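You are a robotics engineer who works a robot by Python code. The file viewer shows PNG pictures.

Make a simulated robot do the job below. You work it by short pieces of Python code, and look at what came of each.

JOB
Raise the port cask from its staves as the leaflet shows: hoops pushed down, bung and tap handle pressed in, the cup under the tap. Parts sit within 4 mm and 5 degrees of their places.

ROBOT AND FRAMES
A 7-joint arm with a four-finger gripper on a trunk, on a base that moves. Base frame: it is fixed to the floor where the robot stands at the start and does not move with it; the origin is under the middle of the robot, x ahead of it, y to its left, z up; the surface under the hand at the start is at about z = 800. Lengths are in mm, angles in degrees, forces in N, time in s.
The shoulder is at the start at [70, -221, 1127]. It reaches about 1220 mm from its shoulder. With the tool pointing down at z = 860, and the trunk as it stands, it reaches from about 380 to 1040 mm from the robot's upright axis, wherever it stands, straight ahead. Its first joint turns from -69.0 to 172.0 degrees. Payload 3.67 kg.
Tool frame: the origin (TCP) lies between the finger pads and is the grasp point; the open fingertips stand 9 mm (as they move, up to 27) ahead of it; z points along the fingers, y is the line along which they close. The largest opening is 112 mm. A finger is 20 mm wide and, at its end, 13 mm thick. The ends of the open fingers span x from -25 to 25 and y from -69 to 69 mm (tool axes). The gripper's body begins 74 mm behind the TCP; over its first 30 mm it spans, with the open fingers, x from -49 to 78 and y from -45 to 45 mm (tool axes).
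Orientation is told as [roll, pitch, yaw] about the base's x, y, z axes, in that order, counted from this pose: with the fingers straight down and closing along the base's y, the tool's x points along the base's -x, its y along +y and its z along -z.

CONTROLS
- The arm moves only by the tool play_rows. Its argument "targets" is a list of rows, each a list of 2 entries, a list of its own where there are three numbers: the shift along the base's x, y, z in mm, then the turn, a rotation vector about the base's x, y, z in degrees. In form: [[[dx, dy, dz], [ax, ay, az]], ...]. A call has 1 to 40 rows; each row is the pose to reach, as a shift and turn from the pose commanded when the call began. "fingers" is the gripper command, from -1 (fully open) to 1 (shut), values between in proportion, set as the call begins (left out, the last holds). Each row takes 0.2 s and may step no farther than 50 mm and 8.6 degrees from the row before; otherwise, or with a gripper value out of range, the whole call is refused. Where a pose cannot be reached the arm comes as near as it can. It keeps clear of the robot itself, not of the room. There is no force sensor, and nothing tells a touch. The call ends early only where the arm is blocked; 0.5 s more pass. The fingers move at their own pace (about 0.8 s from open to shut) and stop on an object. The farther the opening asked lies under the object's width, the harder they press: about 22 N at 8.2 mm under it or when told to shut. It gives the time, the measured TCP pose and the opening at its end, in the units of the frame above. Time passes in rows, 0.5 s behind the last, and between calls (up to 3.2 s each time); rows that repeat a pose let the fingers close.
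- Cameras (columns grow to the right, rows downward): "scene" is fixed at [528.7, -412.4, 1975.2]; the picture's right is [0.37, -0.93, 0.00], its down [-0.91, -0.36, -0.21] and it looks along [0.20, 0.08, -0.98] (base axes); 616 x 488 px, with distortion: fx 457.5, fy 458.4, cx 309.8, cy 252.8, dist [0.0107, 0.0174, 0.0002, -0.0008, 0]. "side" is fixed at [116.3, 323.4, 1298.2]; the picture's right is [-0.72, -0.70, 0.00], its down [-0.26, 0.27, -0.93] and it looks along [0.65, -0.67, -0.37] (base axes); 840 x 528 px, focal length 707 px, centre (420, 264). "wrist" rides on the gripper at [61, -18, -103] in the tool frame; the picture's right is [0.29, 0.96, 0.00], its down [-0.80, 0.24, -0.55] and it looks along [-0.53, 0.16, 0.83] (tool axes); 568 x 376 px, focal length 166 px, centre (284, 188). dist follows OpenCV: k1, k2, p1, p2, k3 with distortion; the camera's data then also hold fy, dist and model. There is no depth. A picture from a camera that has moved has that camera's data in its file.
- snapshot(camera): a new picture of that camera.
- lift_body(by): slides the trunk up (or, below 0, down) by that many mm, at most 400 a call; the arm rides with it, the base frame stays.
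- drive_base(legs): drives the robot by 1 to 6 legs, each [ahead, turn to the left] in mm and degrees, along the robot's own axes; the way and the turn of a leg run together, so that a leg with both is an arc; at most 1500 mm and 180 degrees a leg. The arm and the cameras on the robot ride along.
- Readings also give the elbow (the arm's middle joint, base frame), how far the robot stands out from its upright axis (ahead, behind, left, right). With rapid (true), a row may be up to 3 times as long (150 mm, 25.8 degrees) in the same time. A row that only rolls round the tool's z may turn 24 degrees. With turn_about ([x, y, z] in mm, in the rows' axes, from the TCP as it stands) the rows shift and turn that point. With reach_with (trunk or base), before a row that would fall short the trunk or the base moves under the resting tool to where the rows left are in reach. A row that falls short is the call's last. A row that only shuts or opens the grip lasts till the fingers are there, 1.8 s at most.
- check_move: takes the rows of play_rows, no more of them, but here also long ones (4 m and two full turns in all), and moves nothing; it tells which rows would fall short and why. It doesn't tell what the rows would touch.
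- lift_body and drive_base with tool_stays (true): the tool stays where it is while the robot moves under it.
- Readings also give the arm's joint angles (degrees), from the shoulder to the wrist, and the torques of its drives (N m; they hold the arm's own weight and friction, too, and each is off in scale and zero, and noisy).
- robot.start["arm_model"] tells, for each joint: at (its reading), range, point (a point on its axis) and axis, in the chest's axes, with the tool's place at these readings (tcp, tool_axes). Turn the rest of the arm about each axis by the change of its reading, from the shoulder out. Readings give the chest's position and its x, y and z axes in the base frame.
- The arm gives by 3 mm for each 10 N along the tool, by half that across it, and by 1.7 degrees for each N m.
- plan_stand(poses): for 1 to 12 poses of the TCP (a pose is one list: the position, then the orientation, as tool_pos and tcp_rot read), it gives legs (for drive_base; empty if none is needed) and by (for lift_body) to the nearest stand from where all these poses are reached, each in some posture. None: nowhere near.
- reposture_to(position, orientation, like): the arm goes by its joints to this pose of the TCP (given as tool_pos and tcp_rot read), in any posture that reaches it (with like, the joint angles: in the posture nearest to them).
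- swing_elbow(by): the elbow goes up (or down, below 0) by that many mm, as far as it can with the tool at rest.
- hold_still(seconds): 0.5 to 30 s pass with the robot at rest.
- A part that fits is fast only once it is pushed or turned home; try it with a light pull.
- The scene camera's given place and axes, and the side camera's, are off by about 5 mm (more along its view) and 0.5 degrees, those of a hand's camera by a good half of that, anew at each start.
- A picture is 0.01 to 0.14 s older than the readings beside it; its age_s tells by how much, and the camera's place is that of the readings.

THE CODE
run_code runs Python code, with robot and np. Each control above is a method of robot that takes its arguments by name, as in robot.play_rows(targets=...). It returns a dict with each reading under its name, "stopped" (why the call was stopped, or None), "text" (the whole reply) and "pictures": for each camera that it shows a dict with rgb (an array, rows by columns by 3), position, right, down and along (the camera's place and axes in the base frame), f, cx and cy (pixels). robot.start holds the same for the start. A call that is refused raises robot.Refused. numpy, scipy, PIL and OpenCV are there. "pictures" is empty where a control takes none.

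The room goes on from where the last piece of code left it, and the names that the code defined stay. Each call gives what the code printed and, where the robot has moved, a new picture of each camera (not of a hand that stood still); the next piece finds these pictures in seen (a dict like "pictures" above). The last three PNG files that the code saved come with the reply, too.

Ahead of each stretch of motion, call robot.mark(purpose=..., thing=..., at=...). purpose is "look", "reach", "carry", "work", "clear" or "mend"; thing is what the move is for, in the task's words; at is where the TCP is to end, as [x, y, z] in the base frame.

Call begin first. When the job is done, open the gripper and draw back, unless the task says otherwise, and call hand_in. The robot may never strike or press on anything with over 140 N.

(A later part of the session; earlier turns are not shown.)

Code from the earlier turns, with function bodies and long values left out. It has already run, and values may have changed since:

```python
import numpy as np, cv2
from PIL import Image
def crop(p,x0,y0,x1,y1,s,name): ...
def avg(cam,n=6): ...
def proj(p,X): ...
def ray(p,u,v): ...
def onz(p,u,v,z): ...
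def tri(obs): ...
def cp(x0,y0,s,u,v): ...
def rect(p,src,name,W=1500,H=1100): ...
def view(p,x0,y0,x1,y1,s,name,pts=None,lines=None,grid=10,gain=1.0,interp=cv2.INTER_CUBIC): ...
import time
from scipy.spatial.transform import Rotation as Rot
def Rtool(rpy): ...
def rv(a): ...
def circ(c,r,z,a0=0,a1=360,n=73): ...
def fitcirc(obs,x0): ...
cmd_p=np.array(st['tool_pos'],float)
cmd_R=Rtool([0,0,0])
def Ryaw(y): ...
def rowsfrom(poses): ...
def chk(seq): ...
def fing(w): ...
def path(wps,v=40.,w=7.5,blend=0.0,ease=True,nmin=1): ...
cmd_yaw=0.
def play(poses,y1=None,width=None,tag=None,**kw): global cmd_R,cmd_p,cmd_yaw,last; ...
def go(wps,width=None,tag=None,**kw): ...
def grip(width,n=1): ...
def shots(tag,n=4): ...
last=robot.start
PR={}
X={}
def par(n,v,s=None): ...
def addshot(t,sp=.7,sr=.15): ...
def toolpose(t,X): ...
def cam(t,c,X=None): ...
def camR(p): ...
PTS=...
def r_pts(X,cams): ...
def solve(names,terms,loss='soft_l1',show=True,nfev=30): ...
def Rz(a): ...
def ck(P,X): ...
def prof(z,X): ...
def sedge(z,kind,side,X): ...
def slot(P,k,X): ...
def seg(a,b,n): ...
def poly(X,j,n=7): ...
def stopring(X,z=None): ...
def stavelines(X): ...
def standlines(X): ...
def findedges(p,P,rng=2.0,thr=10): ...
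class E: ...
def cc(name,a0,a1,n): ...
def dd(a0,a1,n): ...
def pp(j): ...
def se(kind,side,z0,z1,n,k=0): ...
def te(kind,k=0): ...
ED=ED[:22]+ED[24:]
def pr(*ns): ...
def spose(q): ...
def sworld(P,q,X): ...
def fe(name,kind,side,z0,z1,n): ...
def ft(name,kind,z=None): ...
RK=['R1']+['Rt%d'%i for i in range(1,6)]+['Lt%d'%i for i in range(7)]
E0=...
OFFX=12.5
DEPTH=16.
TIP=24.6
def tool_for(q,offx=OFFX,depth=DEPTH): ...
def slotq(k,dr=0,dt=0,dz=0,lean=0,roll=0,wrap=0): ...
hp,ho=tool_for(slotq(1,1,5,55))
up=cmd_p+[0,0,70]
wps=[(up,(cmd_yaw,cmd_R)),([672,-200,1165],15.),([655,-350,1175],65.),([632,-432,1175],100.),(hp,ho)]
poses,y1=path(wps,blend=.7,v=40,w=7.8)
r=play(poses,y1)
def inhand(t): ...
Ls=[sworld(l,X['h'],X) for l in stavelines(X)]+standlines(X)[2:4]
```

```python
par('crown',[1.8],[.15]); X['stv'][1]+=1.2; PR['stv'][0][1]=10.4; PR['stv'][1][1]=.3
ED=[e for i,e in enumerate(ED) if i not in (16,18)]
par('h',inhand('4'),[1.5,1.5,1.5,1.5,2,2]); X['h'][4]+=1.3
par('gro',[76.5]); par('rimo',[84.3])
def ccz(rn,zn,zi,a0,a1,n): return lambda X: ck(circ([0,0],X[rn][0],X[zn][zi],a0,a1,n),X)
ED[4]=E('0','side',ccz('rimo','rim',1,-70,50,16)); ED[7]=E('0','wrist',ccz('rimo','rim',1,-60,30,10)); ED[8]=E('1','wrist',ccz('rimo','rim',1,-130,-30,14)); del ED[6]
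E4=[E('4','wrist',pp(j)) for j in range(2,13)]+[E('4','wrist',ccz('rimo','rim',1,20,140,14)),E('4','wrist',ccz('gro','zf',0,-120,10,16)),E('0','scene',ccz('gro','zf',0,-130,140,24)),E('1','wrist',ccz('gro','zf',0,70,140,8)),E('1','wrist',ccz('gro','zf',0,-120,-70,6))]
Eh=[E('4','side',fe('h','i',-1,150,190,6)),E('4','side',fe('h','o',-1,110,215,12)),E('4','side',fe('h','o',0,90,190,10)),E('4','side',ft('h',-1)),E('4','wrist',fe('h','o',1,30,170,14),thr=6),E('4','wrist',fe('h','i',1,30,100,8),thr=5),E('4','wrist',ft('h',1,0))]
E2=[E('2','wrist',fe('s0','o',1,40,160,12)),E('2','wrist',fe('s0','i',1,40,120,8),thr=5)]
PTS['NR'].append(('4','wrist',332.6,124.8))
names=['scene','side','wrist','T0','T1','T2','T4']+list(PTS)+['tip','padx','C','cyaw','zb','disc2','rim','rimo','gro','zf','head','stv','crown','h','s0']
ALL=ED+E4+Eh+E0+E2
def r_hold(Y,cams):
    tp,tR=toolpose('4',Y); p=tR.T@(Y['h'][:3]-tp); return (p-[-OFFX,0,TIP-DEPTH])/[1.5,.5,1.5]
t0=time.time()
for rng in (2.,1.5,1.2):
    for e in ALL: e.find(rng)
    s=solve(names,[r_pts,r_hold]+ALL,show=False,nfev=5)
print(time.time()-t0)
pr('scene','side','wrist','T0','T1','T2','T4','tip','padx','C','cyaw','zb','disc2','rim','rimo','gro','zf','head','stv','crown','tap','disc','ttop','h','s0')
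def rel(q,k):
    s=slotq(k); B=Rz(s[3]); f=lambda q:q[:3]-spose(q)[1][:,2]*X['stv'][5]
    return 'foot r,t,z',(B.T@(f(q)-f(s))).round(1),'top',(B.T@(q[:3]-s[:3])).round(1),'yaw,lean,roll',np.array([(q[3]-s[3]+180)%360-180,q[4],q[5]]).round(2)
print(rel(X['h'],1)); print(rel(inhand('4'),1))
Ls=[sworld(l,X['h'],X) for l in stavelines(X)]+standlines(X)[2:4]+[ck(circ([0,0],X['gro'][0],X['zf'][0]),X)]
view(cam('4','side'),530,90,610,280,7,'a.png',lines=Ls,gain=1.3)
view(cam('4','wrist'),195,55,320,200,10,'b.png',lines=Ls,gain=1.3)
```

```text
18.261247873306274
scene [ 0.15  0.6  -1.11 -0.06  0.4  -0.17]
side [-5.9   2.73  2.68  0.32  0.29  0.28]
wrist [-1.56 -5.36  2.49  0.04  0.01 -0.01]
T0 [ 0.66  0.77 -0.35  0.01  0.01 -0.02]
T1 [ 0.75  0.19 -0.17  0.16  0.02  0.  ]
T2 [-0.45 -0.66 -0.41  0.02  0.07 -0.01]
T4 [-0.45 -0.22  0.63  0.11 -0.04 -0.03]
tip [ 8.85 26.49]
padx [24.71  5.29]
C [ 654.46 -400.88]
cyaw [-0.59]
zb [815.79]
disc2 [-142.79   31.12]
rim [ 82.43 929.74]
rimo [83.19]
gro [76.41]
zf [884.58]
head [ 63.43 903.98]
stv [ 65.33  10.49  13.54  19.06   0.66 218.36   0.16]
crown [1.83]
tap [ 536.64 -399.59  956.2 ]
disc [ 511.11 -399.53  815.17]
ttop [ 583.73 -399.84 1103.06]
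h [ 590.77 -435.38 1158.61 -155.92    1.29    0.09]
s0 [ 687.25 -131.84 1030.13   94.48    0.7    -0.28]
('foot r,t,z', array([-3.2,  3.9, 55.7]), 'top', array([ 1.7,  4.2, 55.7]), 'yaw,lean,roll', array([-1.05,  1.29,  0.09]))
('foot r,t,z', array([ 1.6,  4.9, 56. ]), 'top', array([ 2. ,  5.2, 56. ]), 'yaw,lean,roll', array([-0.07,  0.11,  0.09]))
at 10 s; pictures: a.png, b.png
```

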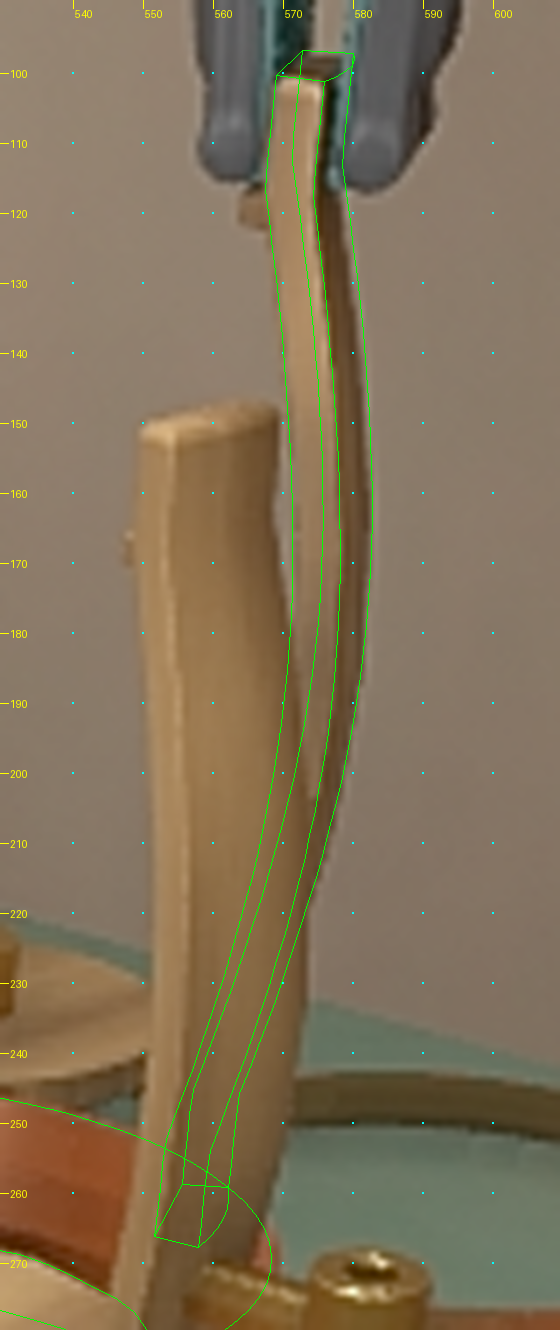

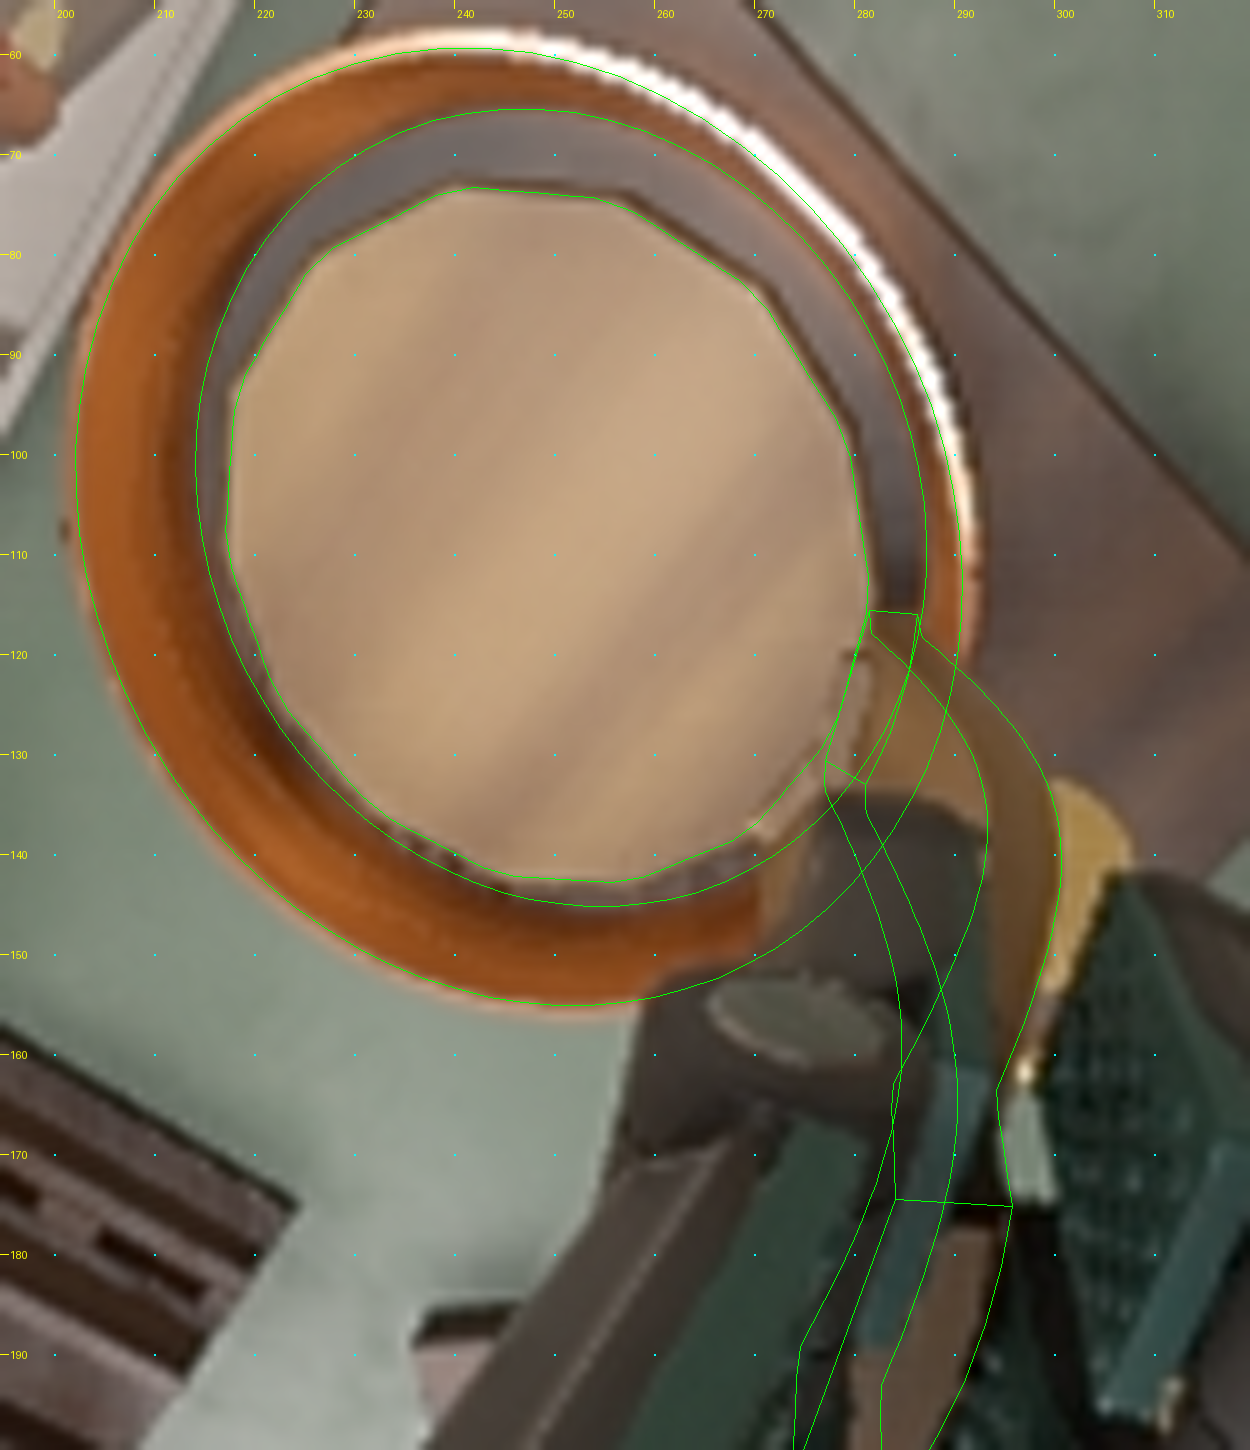

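```python
def mkmap(qcur):
    pc,Rc=spose(qcur); c_p,c_R,c_y=cmd_p.copy(),cmd_R.copy(),cmd_yaw
    def f(qd):
        pd,Rd=spose(qd); D=Rd@Rc.T
        dy=(qd[3]-qcur[3]+180)%360-180
        return pd+D@(c_p-pc),(c_y+dy,D@c_R)
    return f
M=mkmap(X['h'])
r=go([M(slotq(1,1.0,2.5,40)),M(slotq(1,1.0,1.0,23))],v=14)
S5,D5,W5=shots('5'); addshot('5')
def refit(t,prev_t,k,extra=[],js=None,show=True):
    # tool pose from the stand's edges, then the stave from its own edges
    if js is None: js=[(k+j)%14 for j in range(1,8)]
    Et=[E(t,'wrist',pp(j)) for j in js]
    for rng in (1.5,1.2):
        for e in Et: e.find(rng)
        solve(['T'+t],Et,show=False,nfev=6)
    a,Ra=toolpose(prev_t,X); b,Rb=toolpose(t,X); p,R=spose(X['h'])
    D=Rb@Ra.T; p=b+D@(p-a); e=Rot.from_matrix(D@R).as_euler('ZYX',degrees=True)
    par('h',[*p,e[0],e[1],-e[2]],[.4,.4,.6,.7,1,1])
    Eh=[E(t,'wrist',fe('h','o',1,45,170,14),thr=6),E(t,'wrist',fe('h','i',1,30,100,8),thr=5)]+extra
    for rng in (1.5,1.2):
        for e in Eh: e.find(rng)
        solve(['h'],Eh,show=False,nfev=6)
    print('T',X['T'+t]); print(rel(X['h'],k))
refit('5','4',1,js=range(2,13))
Ls=[sworld(l,X['h'],X) for l in stavelines(X)]+standlines(X)[2:4]+[ck(circ([0,0],X['gro'][0],X['zf'][0]),X)]
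view(cam('5','side'),530,100,610,290,7,'a.png',lines=Ls,gain=1.3)
I1=view(cam('5','wrist'),260,95,315,165,14,None,lines=Ls,gain=1.4);I2=view(cam('5','wrist'),260,95,315,165,14,None,gain=1.4)
def hcat(Is,name):
    W=sum(i.width for i in Is);H=max(i.height for i in Is); o=Image.new('RGB',(W,H)); x=0
    for i in Is: o.paste(i,(x,0)); x+=i.width
    o.save(name)
hcat([I1,I2],'b.png')
```

```text
t=10.9 cmd [ 596.7 -443.5 1134.5] err [-1.3 -0.9 -0.5] rot err [ 0.37 -0.14 -0.16] w 10.5 j [167.3, 9.2, -19.3, 112.5, -6.1, -53.4, -133.2]
T [ 0.68  0.76 -0.51  0.09 -0.11  0.  ]
('foot r,t,z', array([-1.6,  1.2, 21.1]), 'top', array([ 0.2,  0.4, 21.1]), 'yaw,lean,roll', array([ 0.09,  0.48, -0.19]))
at 11 s; pictures: scene, wrist, side, a.png, b.png
```

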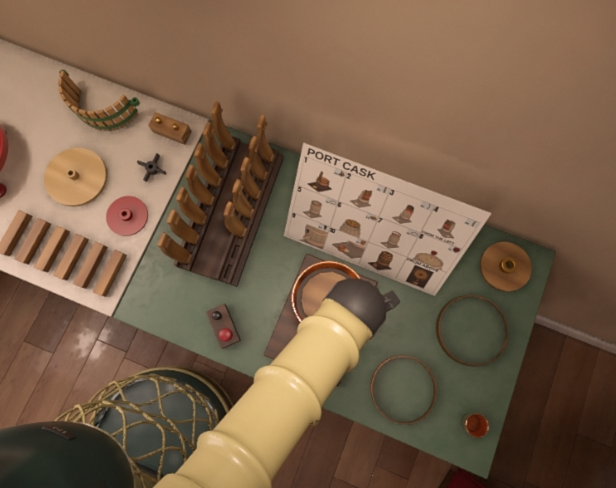

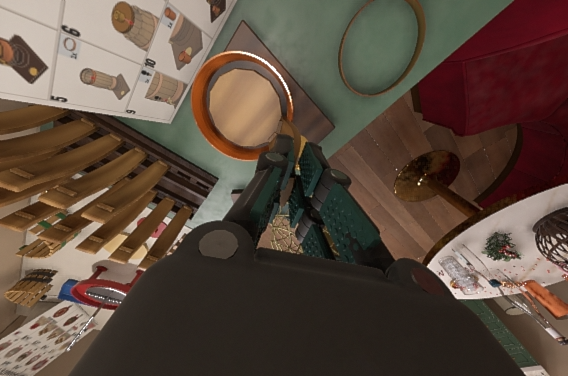

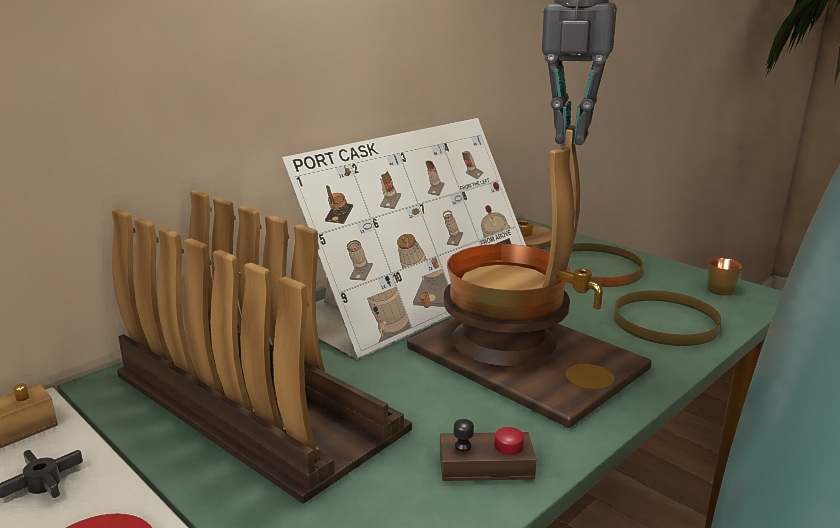

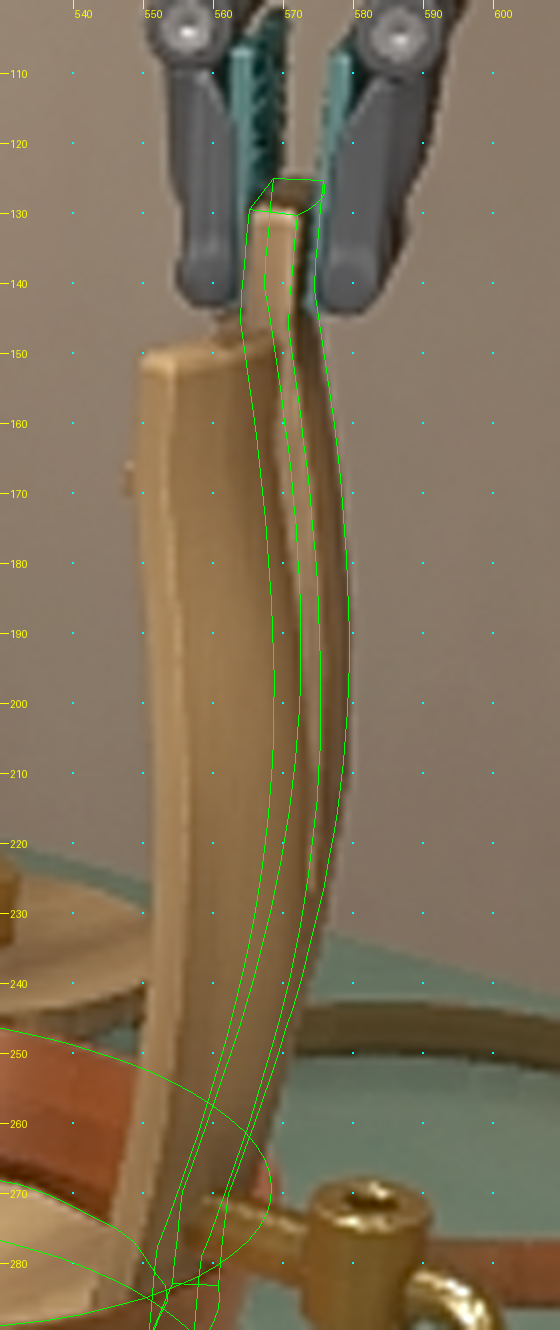

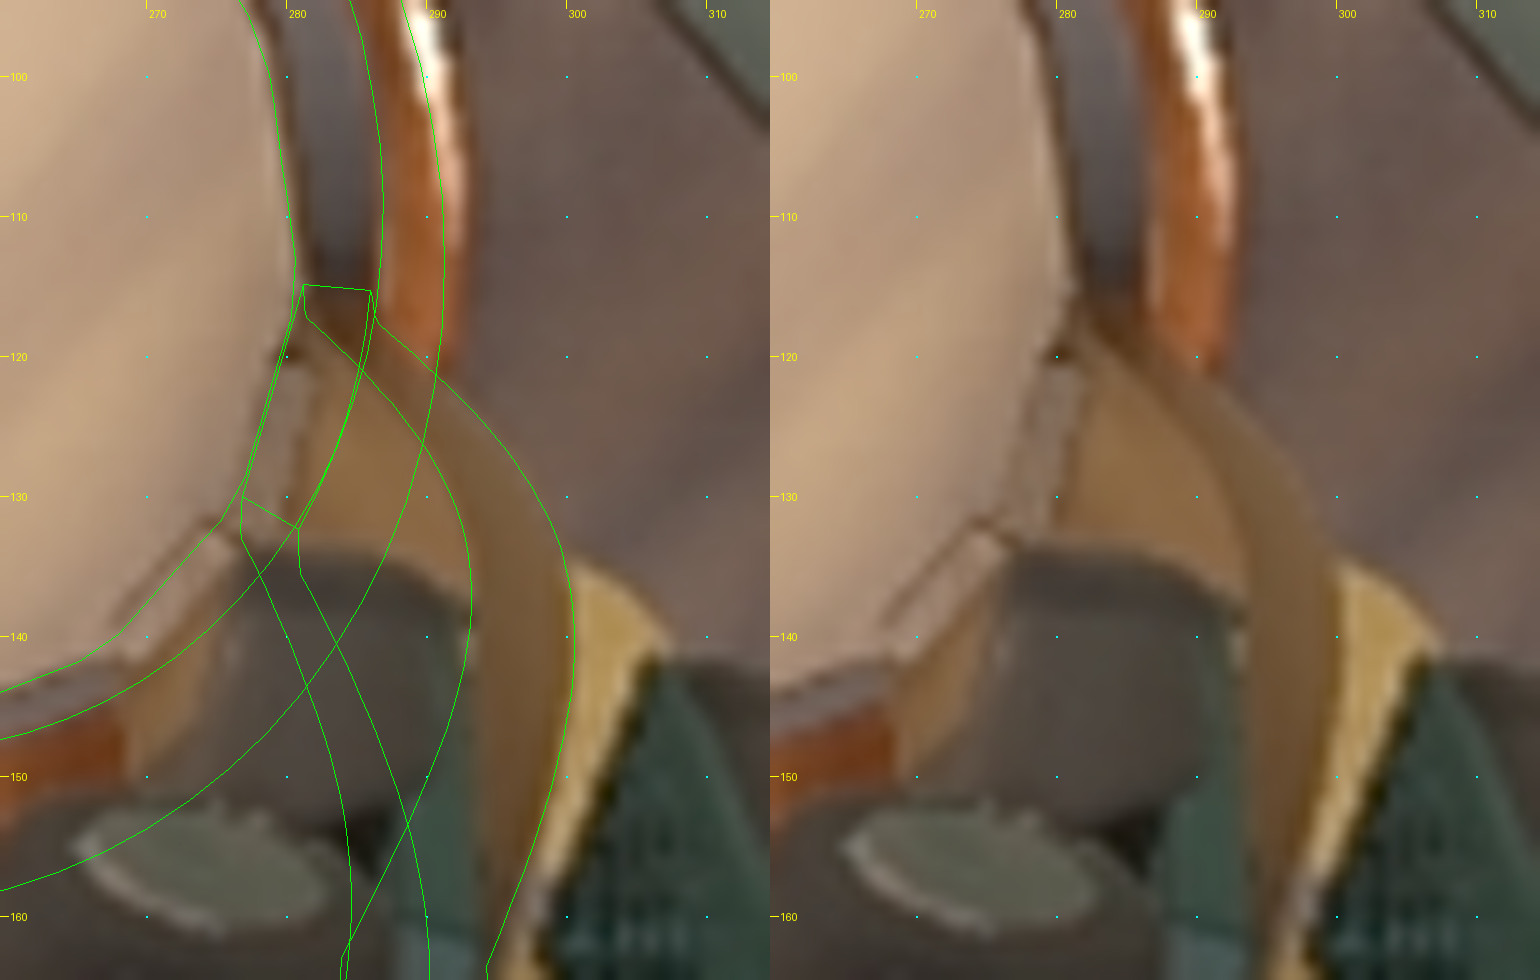

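```python
M=mkmap(X['h'])
r=play([ (a,b[1]) for a,b in [M(slotq(1,.6,1.0,20.5,.2)),M(slotq(1,.6,.8,15,.2)),M(slotq(1,.3,.6,7,.2)),M(slotq(1,.1,.5,2,.2)),M(slotq(1,0,.5,-.3,.2))]],M(slotq(1))[1][0])
print(r['joint torques'])
S6,D6,W6=shots('6'); addshot('6')
refit('6','5',1,js=range(2,13))
Ls=[sworld(l,X['h'],X) for l in stavelines(X)]+standlines(X)[2:4]+[ck(circ([0,0],X['gro'][0],X['zf'][0]),X)]
hcat([view(cam('6','side'),530,100,610,290,7,None,lines=Ls,gain=1.3),view(cam('6','side'),535,110,595,200,14,None,gain=1.3)],'a.png')
hcat([view(cam('6','wrist'),260,95,315,165,14,None,lines=l,gain=1.4) for l in (Ls,None)],'b.png')
```

```text
t=12.3 cmd [ 596.2 -443.9 1113.1] err [-1.5  0.9  0.6] rot err [ 0.09 -0.03 -0.08] w 11.0 j [166.0, 9.7, -19.2, 113.5, -6.6, -51.3, -132.8]
[28.85, -8.04, 0.38, -16.23, -0.21, -0.04, -0.05]
T [ 0.66  0.16 -0.27 -0.   -0.1  -0.01]
('foot r,t,z', array([-0.1,  0.7,  0.8]), 'top', array([0.2, 0.5, 0.8]), 'yaw,lean,roll', array([ 0.3 ,  0.06, -0.03]))
at 12 s; pictures: scene, wrist, side, a.png, b.png
```

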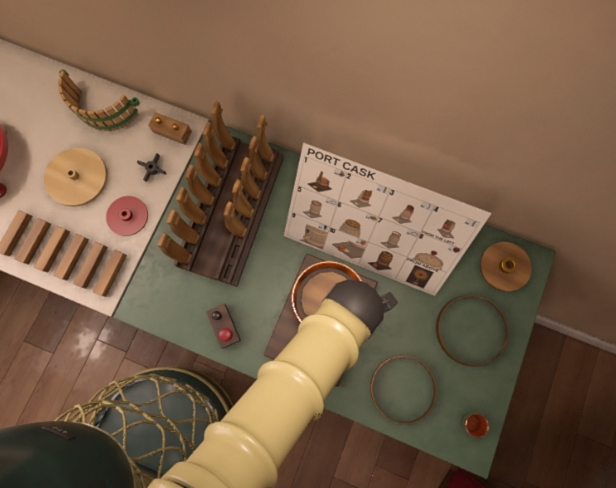

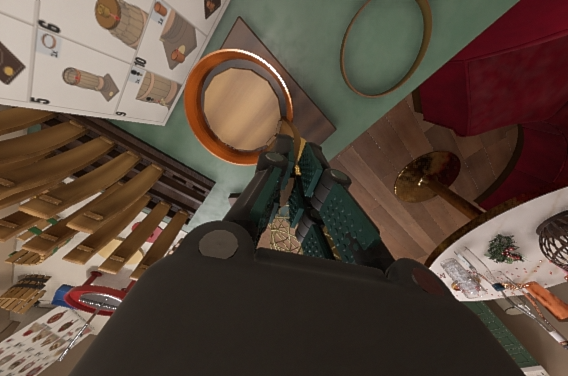

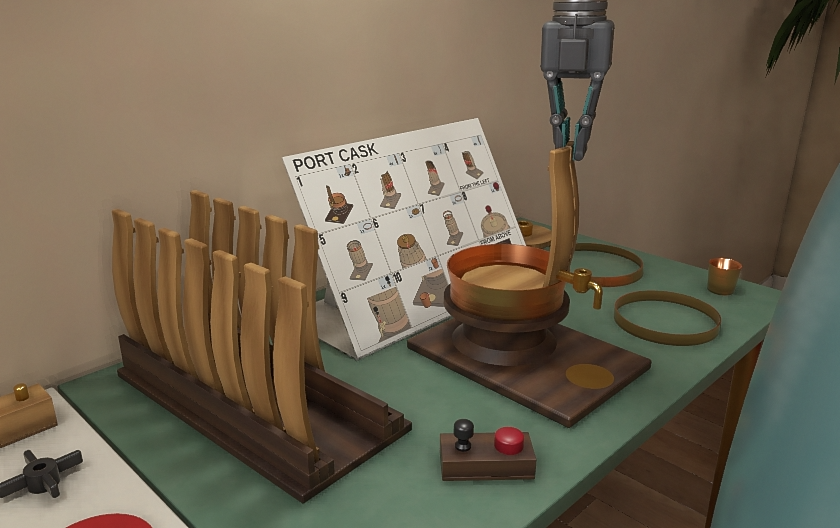

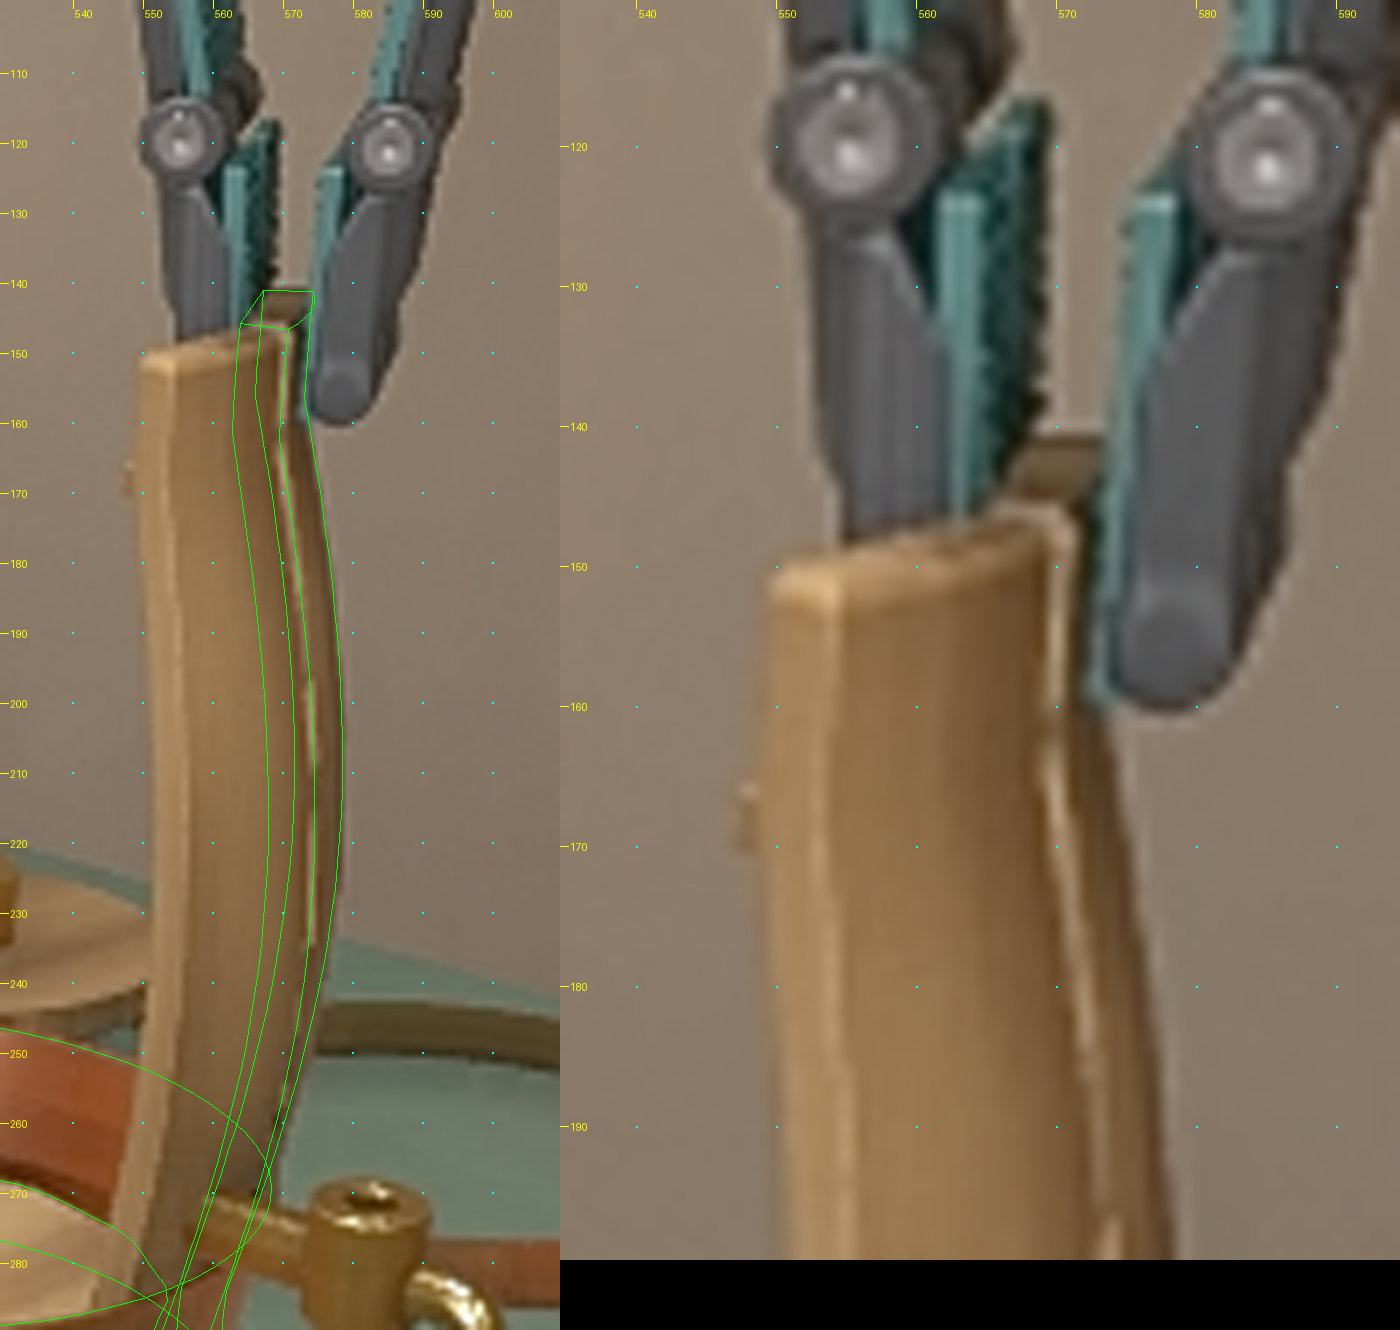

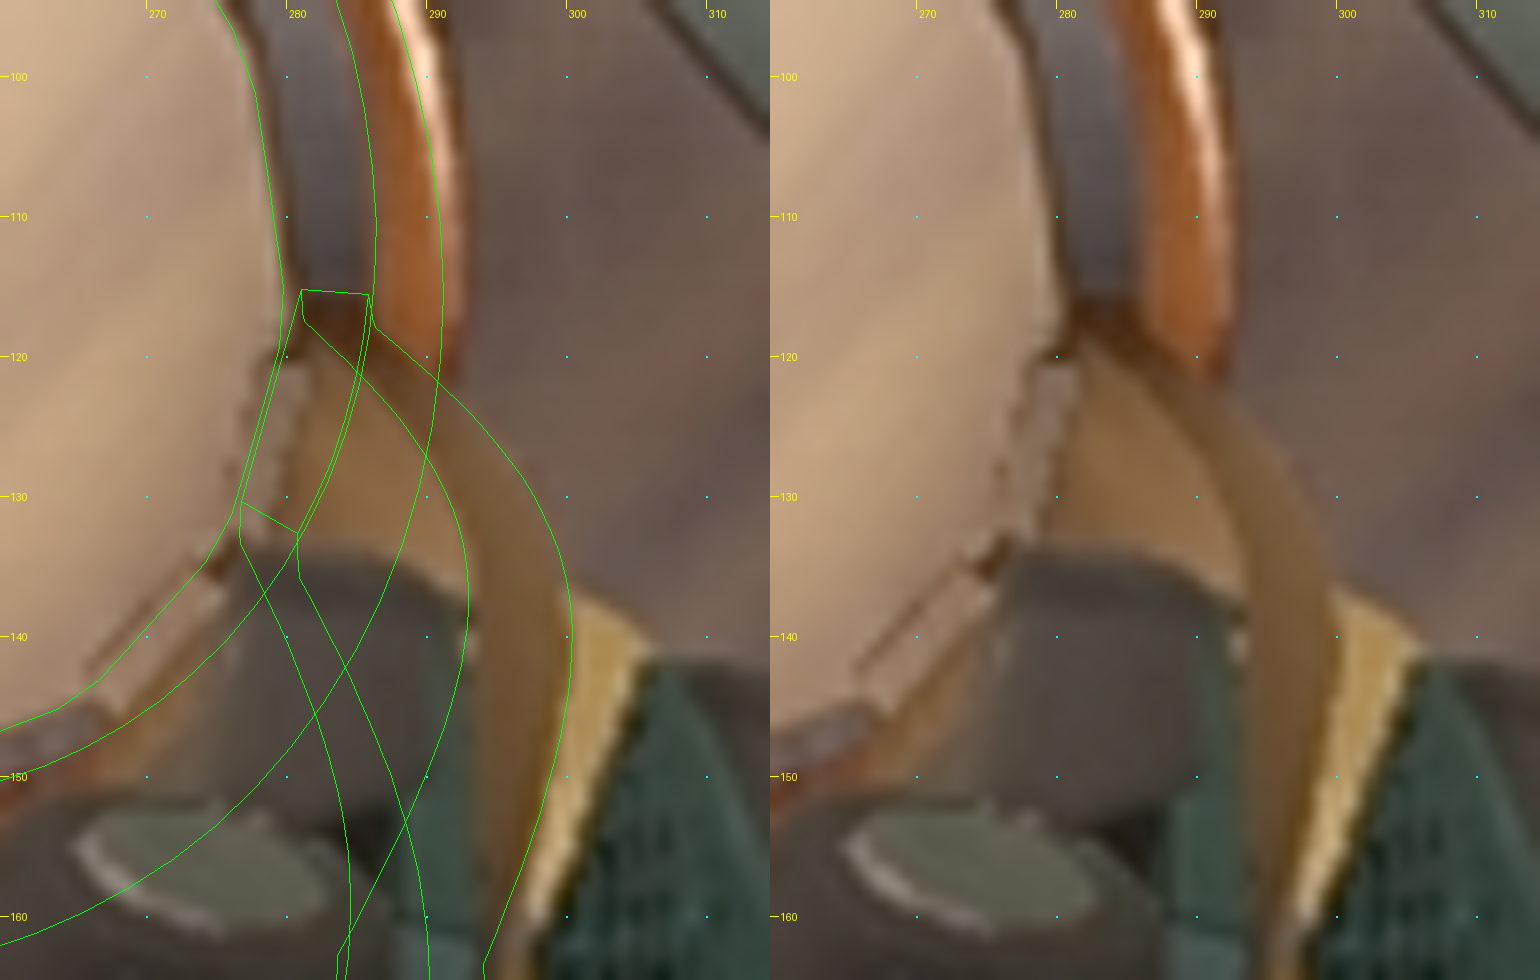

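```python
print(last['text'])
for sg in (1,-1):
    poses=[(cmd_p+[0,0,min(i*10,50)],Ryaw(cmd_yaw+sg*8*i)) for i in range(1,41)]
    print(sg,robot.check_move(targets=rowsfrom(poses))['text'])
# rack stave poses from the joint fit
tops=np.array([X[n] for n in RK]); tops[0]=X['s0'][:3]
print(tops)
dR=np.polyfit(np.arange(6),tops[:6],1); dL=np.polyfit(np.arange(7),tops[6:],1); print(dR,dL)
```

```text
time: 12.3
tool_pos: [594.7, -443.0, 1113.7]
tcp_rot: [1.5, -0.2, 116.0]
width: 11.0
joint angles: [166.0, 9.7, -19.2, 113.5, -6.6, -51.3, -132.8]
joint torques: [28.85, -8.04, 0.38, -16.23, -0.21, -0.04, -0.05]
elbow: [229.5, -322.5, 1614.5]
joints allow a turn about the tool's z of: [110.0, -50.0]
trunk travel left (down, up): [-575.0, 265.0]
robot x, y, heading: [-4.0, -1.4, -0.0]
stands out: [665.0, 280.0, 300.0, 513.0]
chest position: [0.3, 0.8, 1127.7]
chest axes: [[1.0, 0.0, -0.0001], [0.0, 1.0, 0.0003], [0.0001, -0.0003, 1.0]]
1 would fall short: row 6, 7, 8, 9, 10, 11, 12, 13, 14, 15, 16, 17, 18, 19, 20, 21, 22, 23 (row 6: joint 1, 7 at its end (1 is at the shoulder); short by 1.0 mm and 8.0 degrees; another posture of the arm reaches the last pose; with reach_with the robot looks for a place from which the rows are in reach)
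-1 would fall short: row 23, 24, 25, 26, 27, 28, 29, 30, 31, 32 (row 23: joint 1, 7 at its end (1 is at the shoulder); short by 1.0 mm and 134.0 degrees; another posture of the arm reaches the last pose; with reach_with the robot looks for a place from which the rows are in reach)
[[ 687.25 -131.84 1030.13]
 [ 741.15 -128.73 1029.92]
 [ 794.58 -125.01 1029.54]
 [ 848.59 -121.91 1029.44]
 [ 902.05 -117.98 1029.26]
 [ 956.01 -114.62 1029.18]
 [ 626.25  -26.52 1029.96]
 [ 680.07  -22.65 1029.88]
 [ 733.67  -19.34 1029.72]
 [ 787.17  -15.72 1029.66]
 [ 840.88  -12.3  1029.39]
 [ 894.76   -9.   1029.3 ]
 [ 949.28   -5.43 1028.93]]
[[  53.73    3.47   -0.2 ]
 [ 687.28 -132.02 1030.07]] [[  53.77    3.49   -0.16]
 [ 626.12  -26.31 1030.04]]
at 12 s; pictures: scene, wrist, side
```

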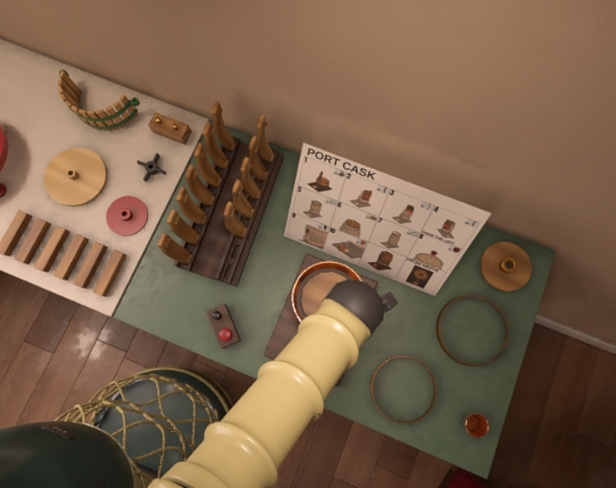

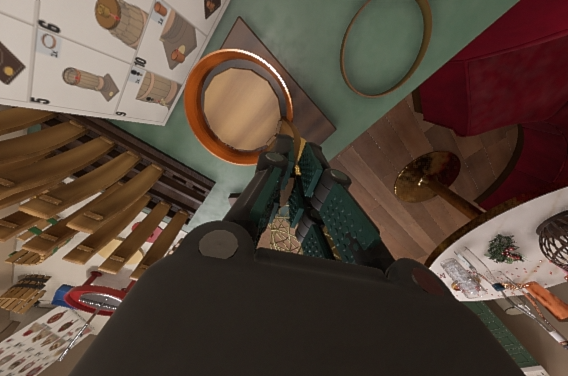

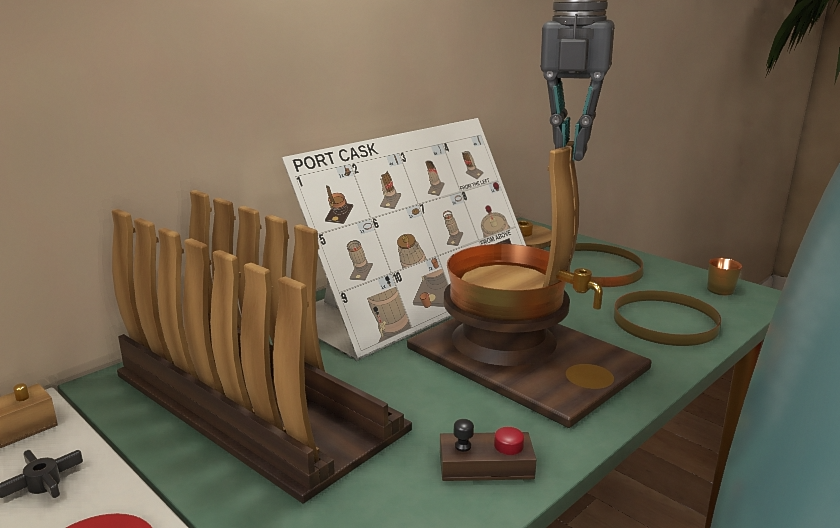

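```python
def rowsfrom(poses):
    rows=[]; prev=np.zeros(3)
    for p,R in poses:
        a=np.degrees(Rot.from_matrix(R@cmd_R.T).as_rotvec()); n=np.linalg.norm(a)
        if n>1e-6:
            c=[a,a*(n-360)/n,a*(n+360)/n]; a=min(c,key=lambda b:np.linalg.norm(b-prev))
        prev=a; rows.append([list(map(float,np.round(p-cmd_p,3))),list(map(float,np.round(a,4)))])
    return rows
def rackq(i):
    p=dR[1]+dR[0]*i if i<6 else dL[1]+dL[0]*(i-6)
    p=p.copy(); p[2]=1030.0
    return np.array([*p,93.7,0.8,0])
def release(w=26):
    robot.mark(purpose='clear',thing='stave',at=list(map(float,cmd_p+[0,0,40])))
    return grip(w)
def reach_stave(i,via=None,w=None):
    gp,go_=tool_for(rackq(i),depth=15.5)
    gp=gp+[.4,.6,0]
    robot.mark(purpose='reach',thing='next stave',at=list(map(float,gp)))
    a=cmd_p+[0,0,42]
    mid=a*.25+gp*.75; mid[2]=1140
    wps=[(a,(cmd_yaw,cmd_R))]+(via or [])+[(mid,go_[0]+.18*(cmd_yaw-go_[0])),(gp+[0,0,48],go_),(gp,go_)]
    poses,y1=path(wps,blend=.5,v=40,w=7.9)
    c=robot.check_move(targets=rowsfrom(poses[:40]))['text']; assert c=='every row is in reach',c
    return play(poses,y1,width=w)
release(28)
reach_stave(1)
S7,D7,W7=shots('7'); addshot('7')
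Ls=[sworld(l,rackq(1),X) for l in stavelines(X)]
Lc=[slot(l,k,X) for l in stavelines(X) for k in (1,)]
hcat([view(cam('7','wrist'),255,100,330,220,10,None,lines=Ls,gain=1.4),view(cam('7','side'),535,135,595,290,8,None,lines=Lc,gain=1.2)],'a.png')
view(cam('7','scene'),285,255,375,350,12,'b.png',lines=[slot(stopring(X),k,X) for k in (0,1)])
for k,wr in ((2,0),(3,0),(3,-360),(4,0),(4,-360),(5,-360)):
    hp,ho=tool_for(slotq(k,1,5,55,wrap=wr))
    poses,y1=path([(cmd_p+[0,0,120],cmd_yaw),(hp,ho),tool_for(slotq(k,wrap=wr))],v=45,w=8.2)
    print(k,round(y1),len(poses),robot.check_move(targets=rowsfrom(poses[:40]))['text'])
```

```text
t=12.9 cmd [ 596.2 -443.9 1113.1] err [-1.4  0.4  0.3] rot err [ 0.13 -0.12 -0.08] w 27.7 j [166.0, 9.7, -19.2, 113.5, -6.6, -51.3, -132.8]
t=17.8 cmd [ 728.9 -128.6 1039.1] err [-1.5  0.2  1. ] rot err [ 0.01 -0.2   0.1 ] w 27.7 j [151.4, -11.8, 0.7, 103.5, 12.4, -47.9, -5.8]
2 141 23 every row is in reach
3 167 26 every row is in reach
3 -193 30 every row is in reach
4 192 29 every row is in reach
4 -168 27 every row is in reach
5 -142 24 every row is in reach
at 18 s; pictures: scene, wrist, side, a.png, b.png
```

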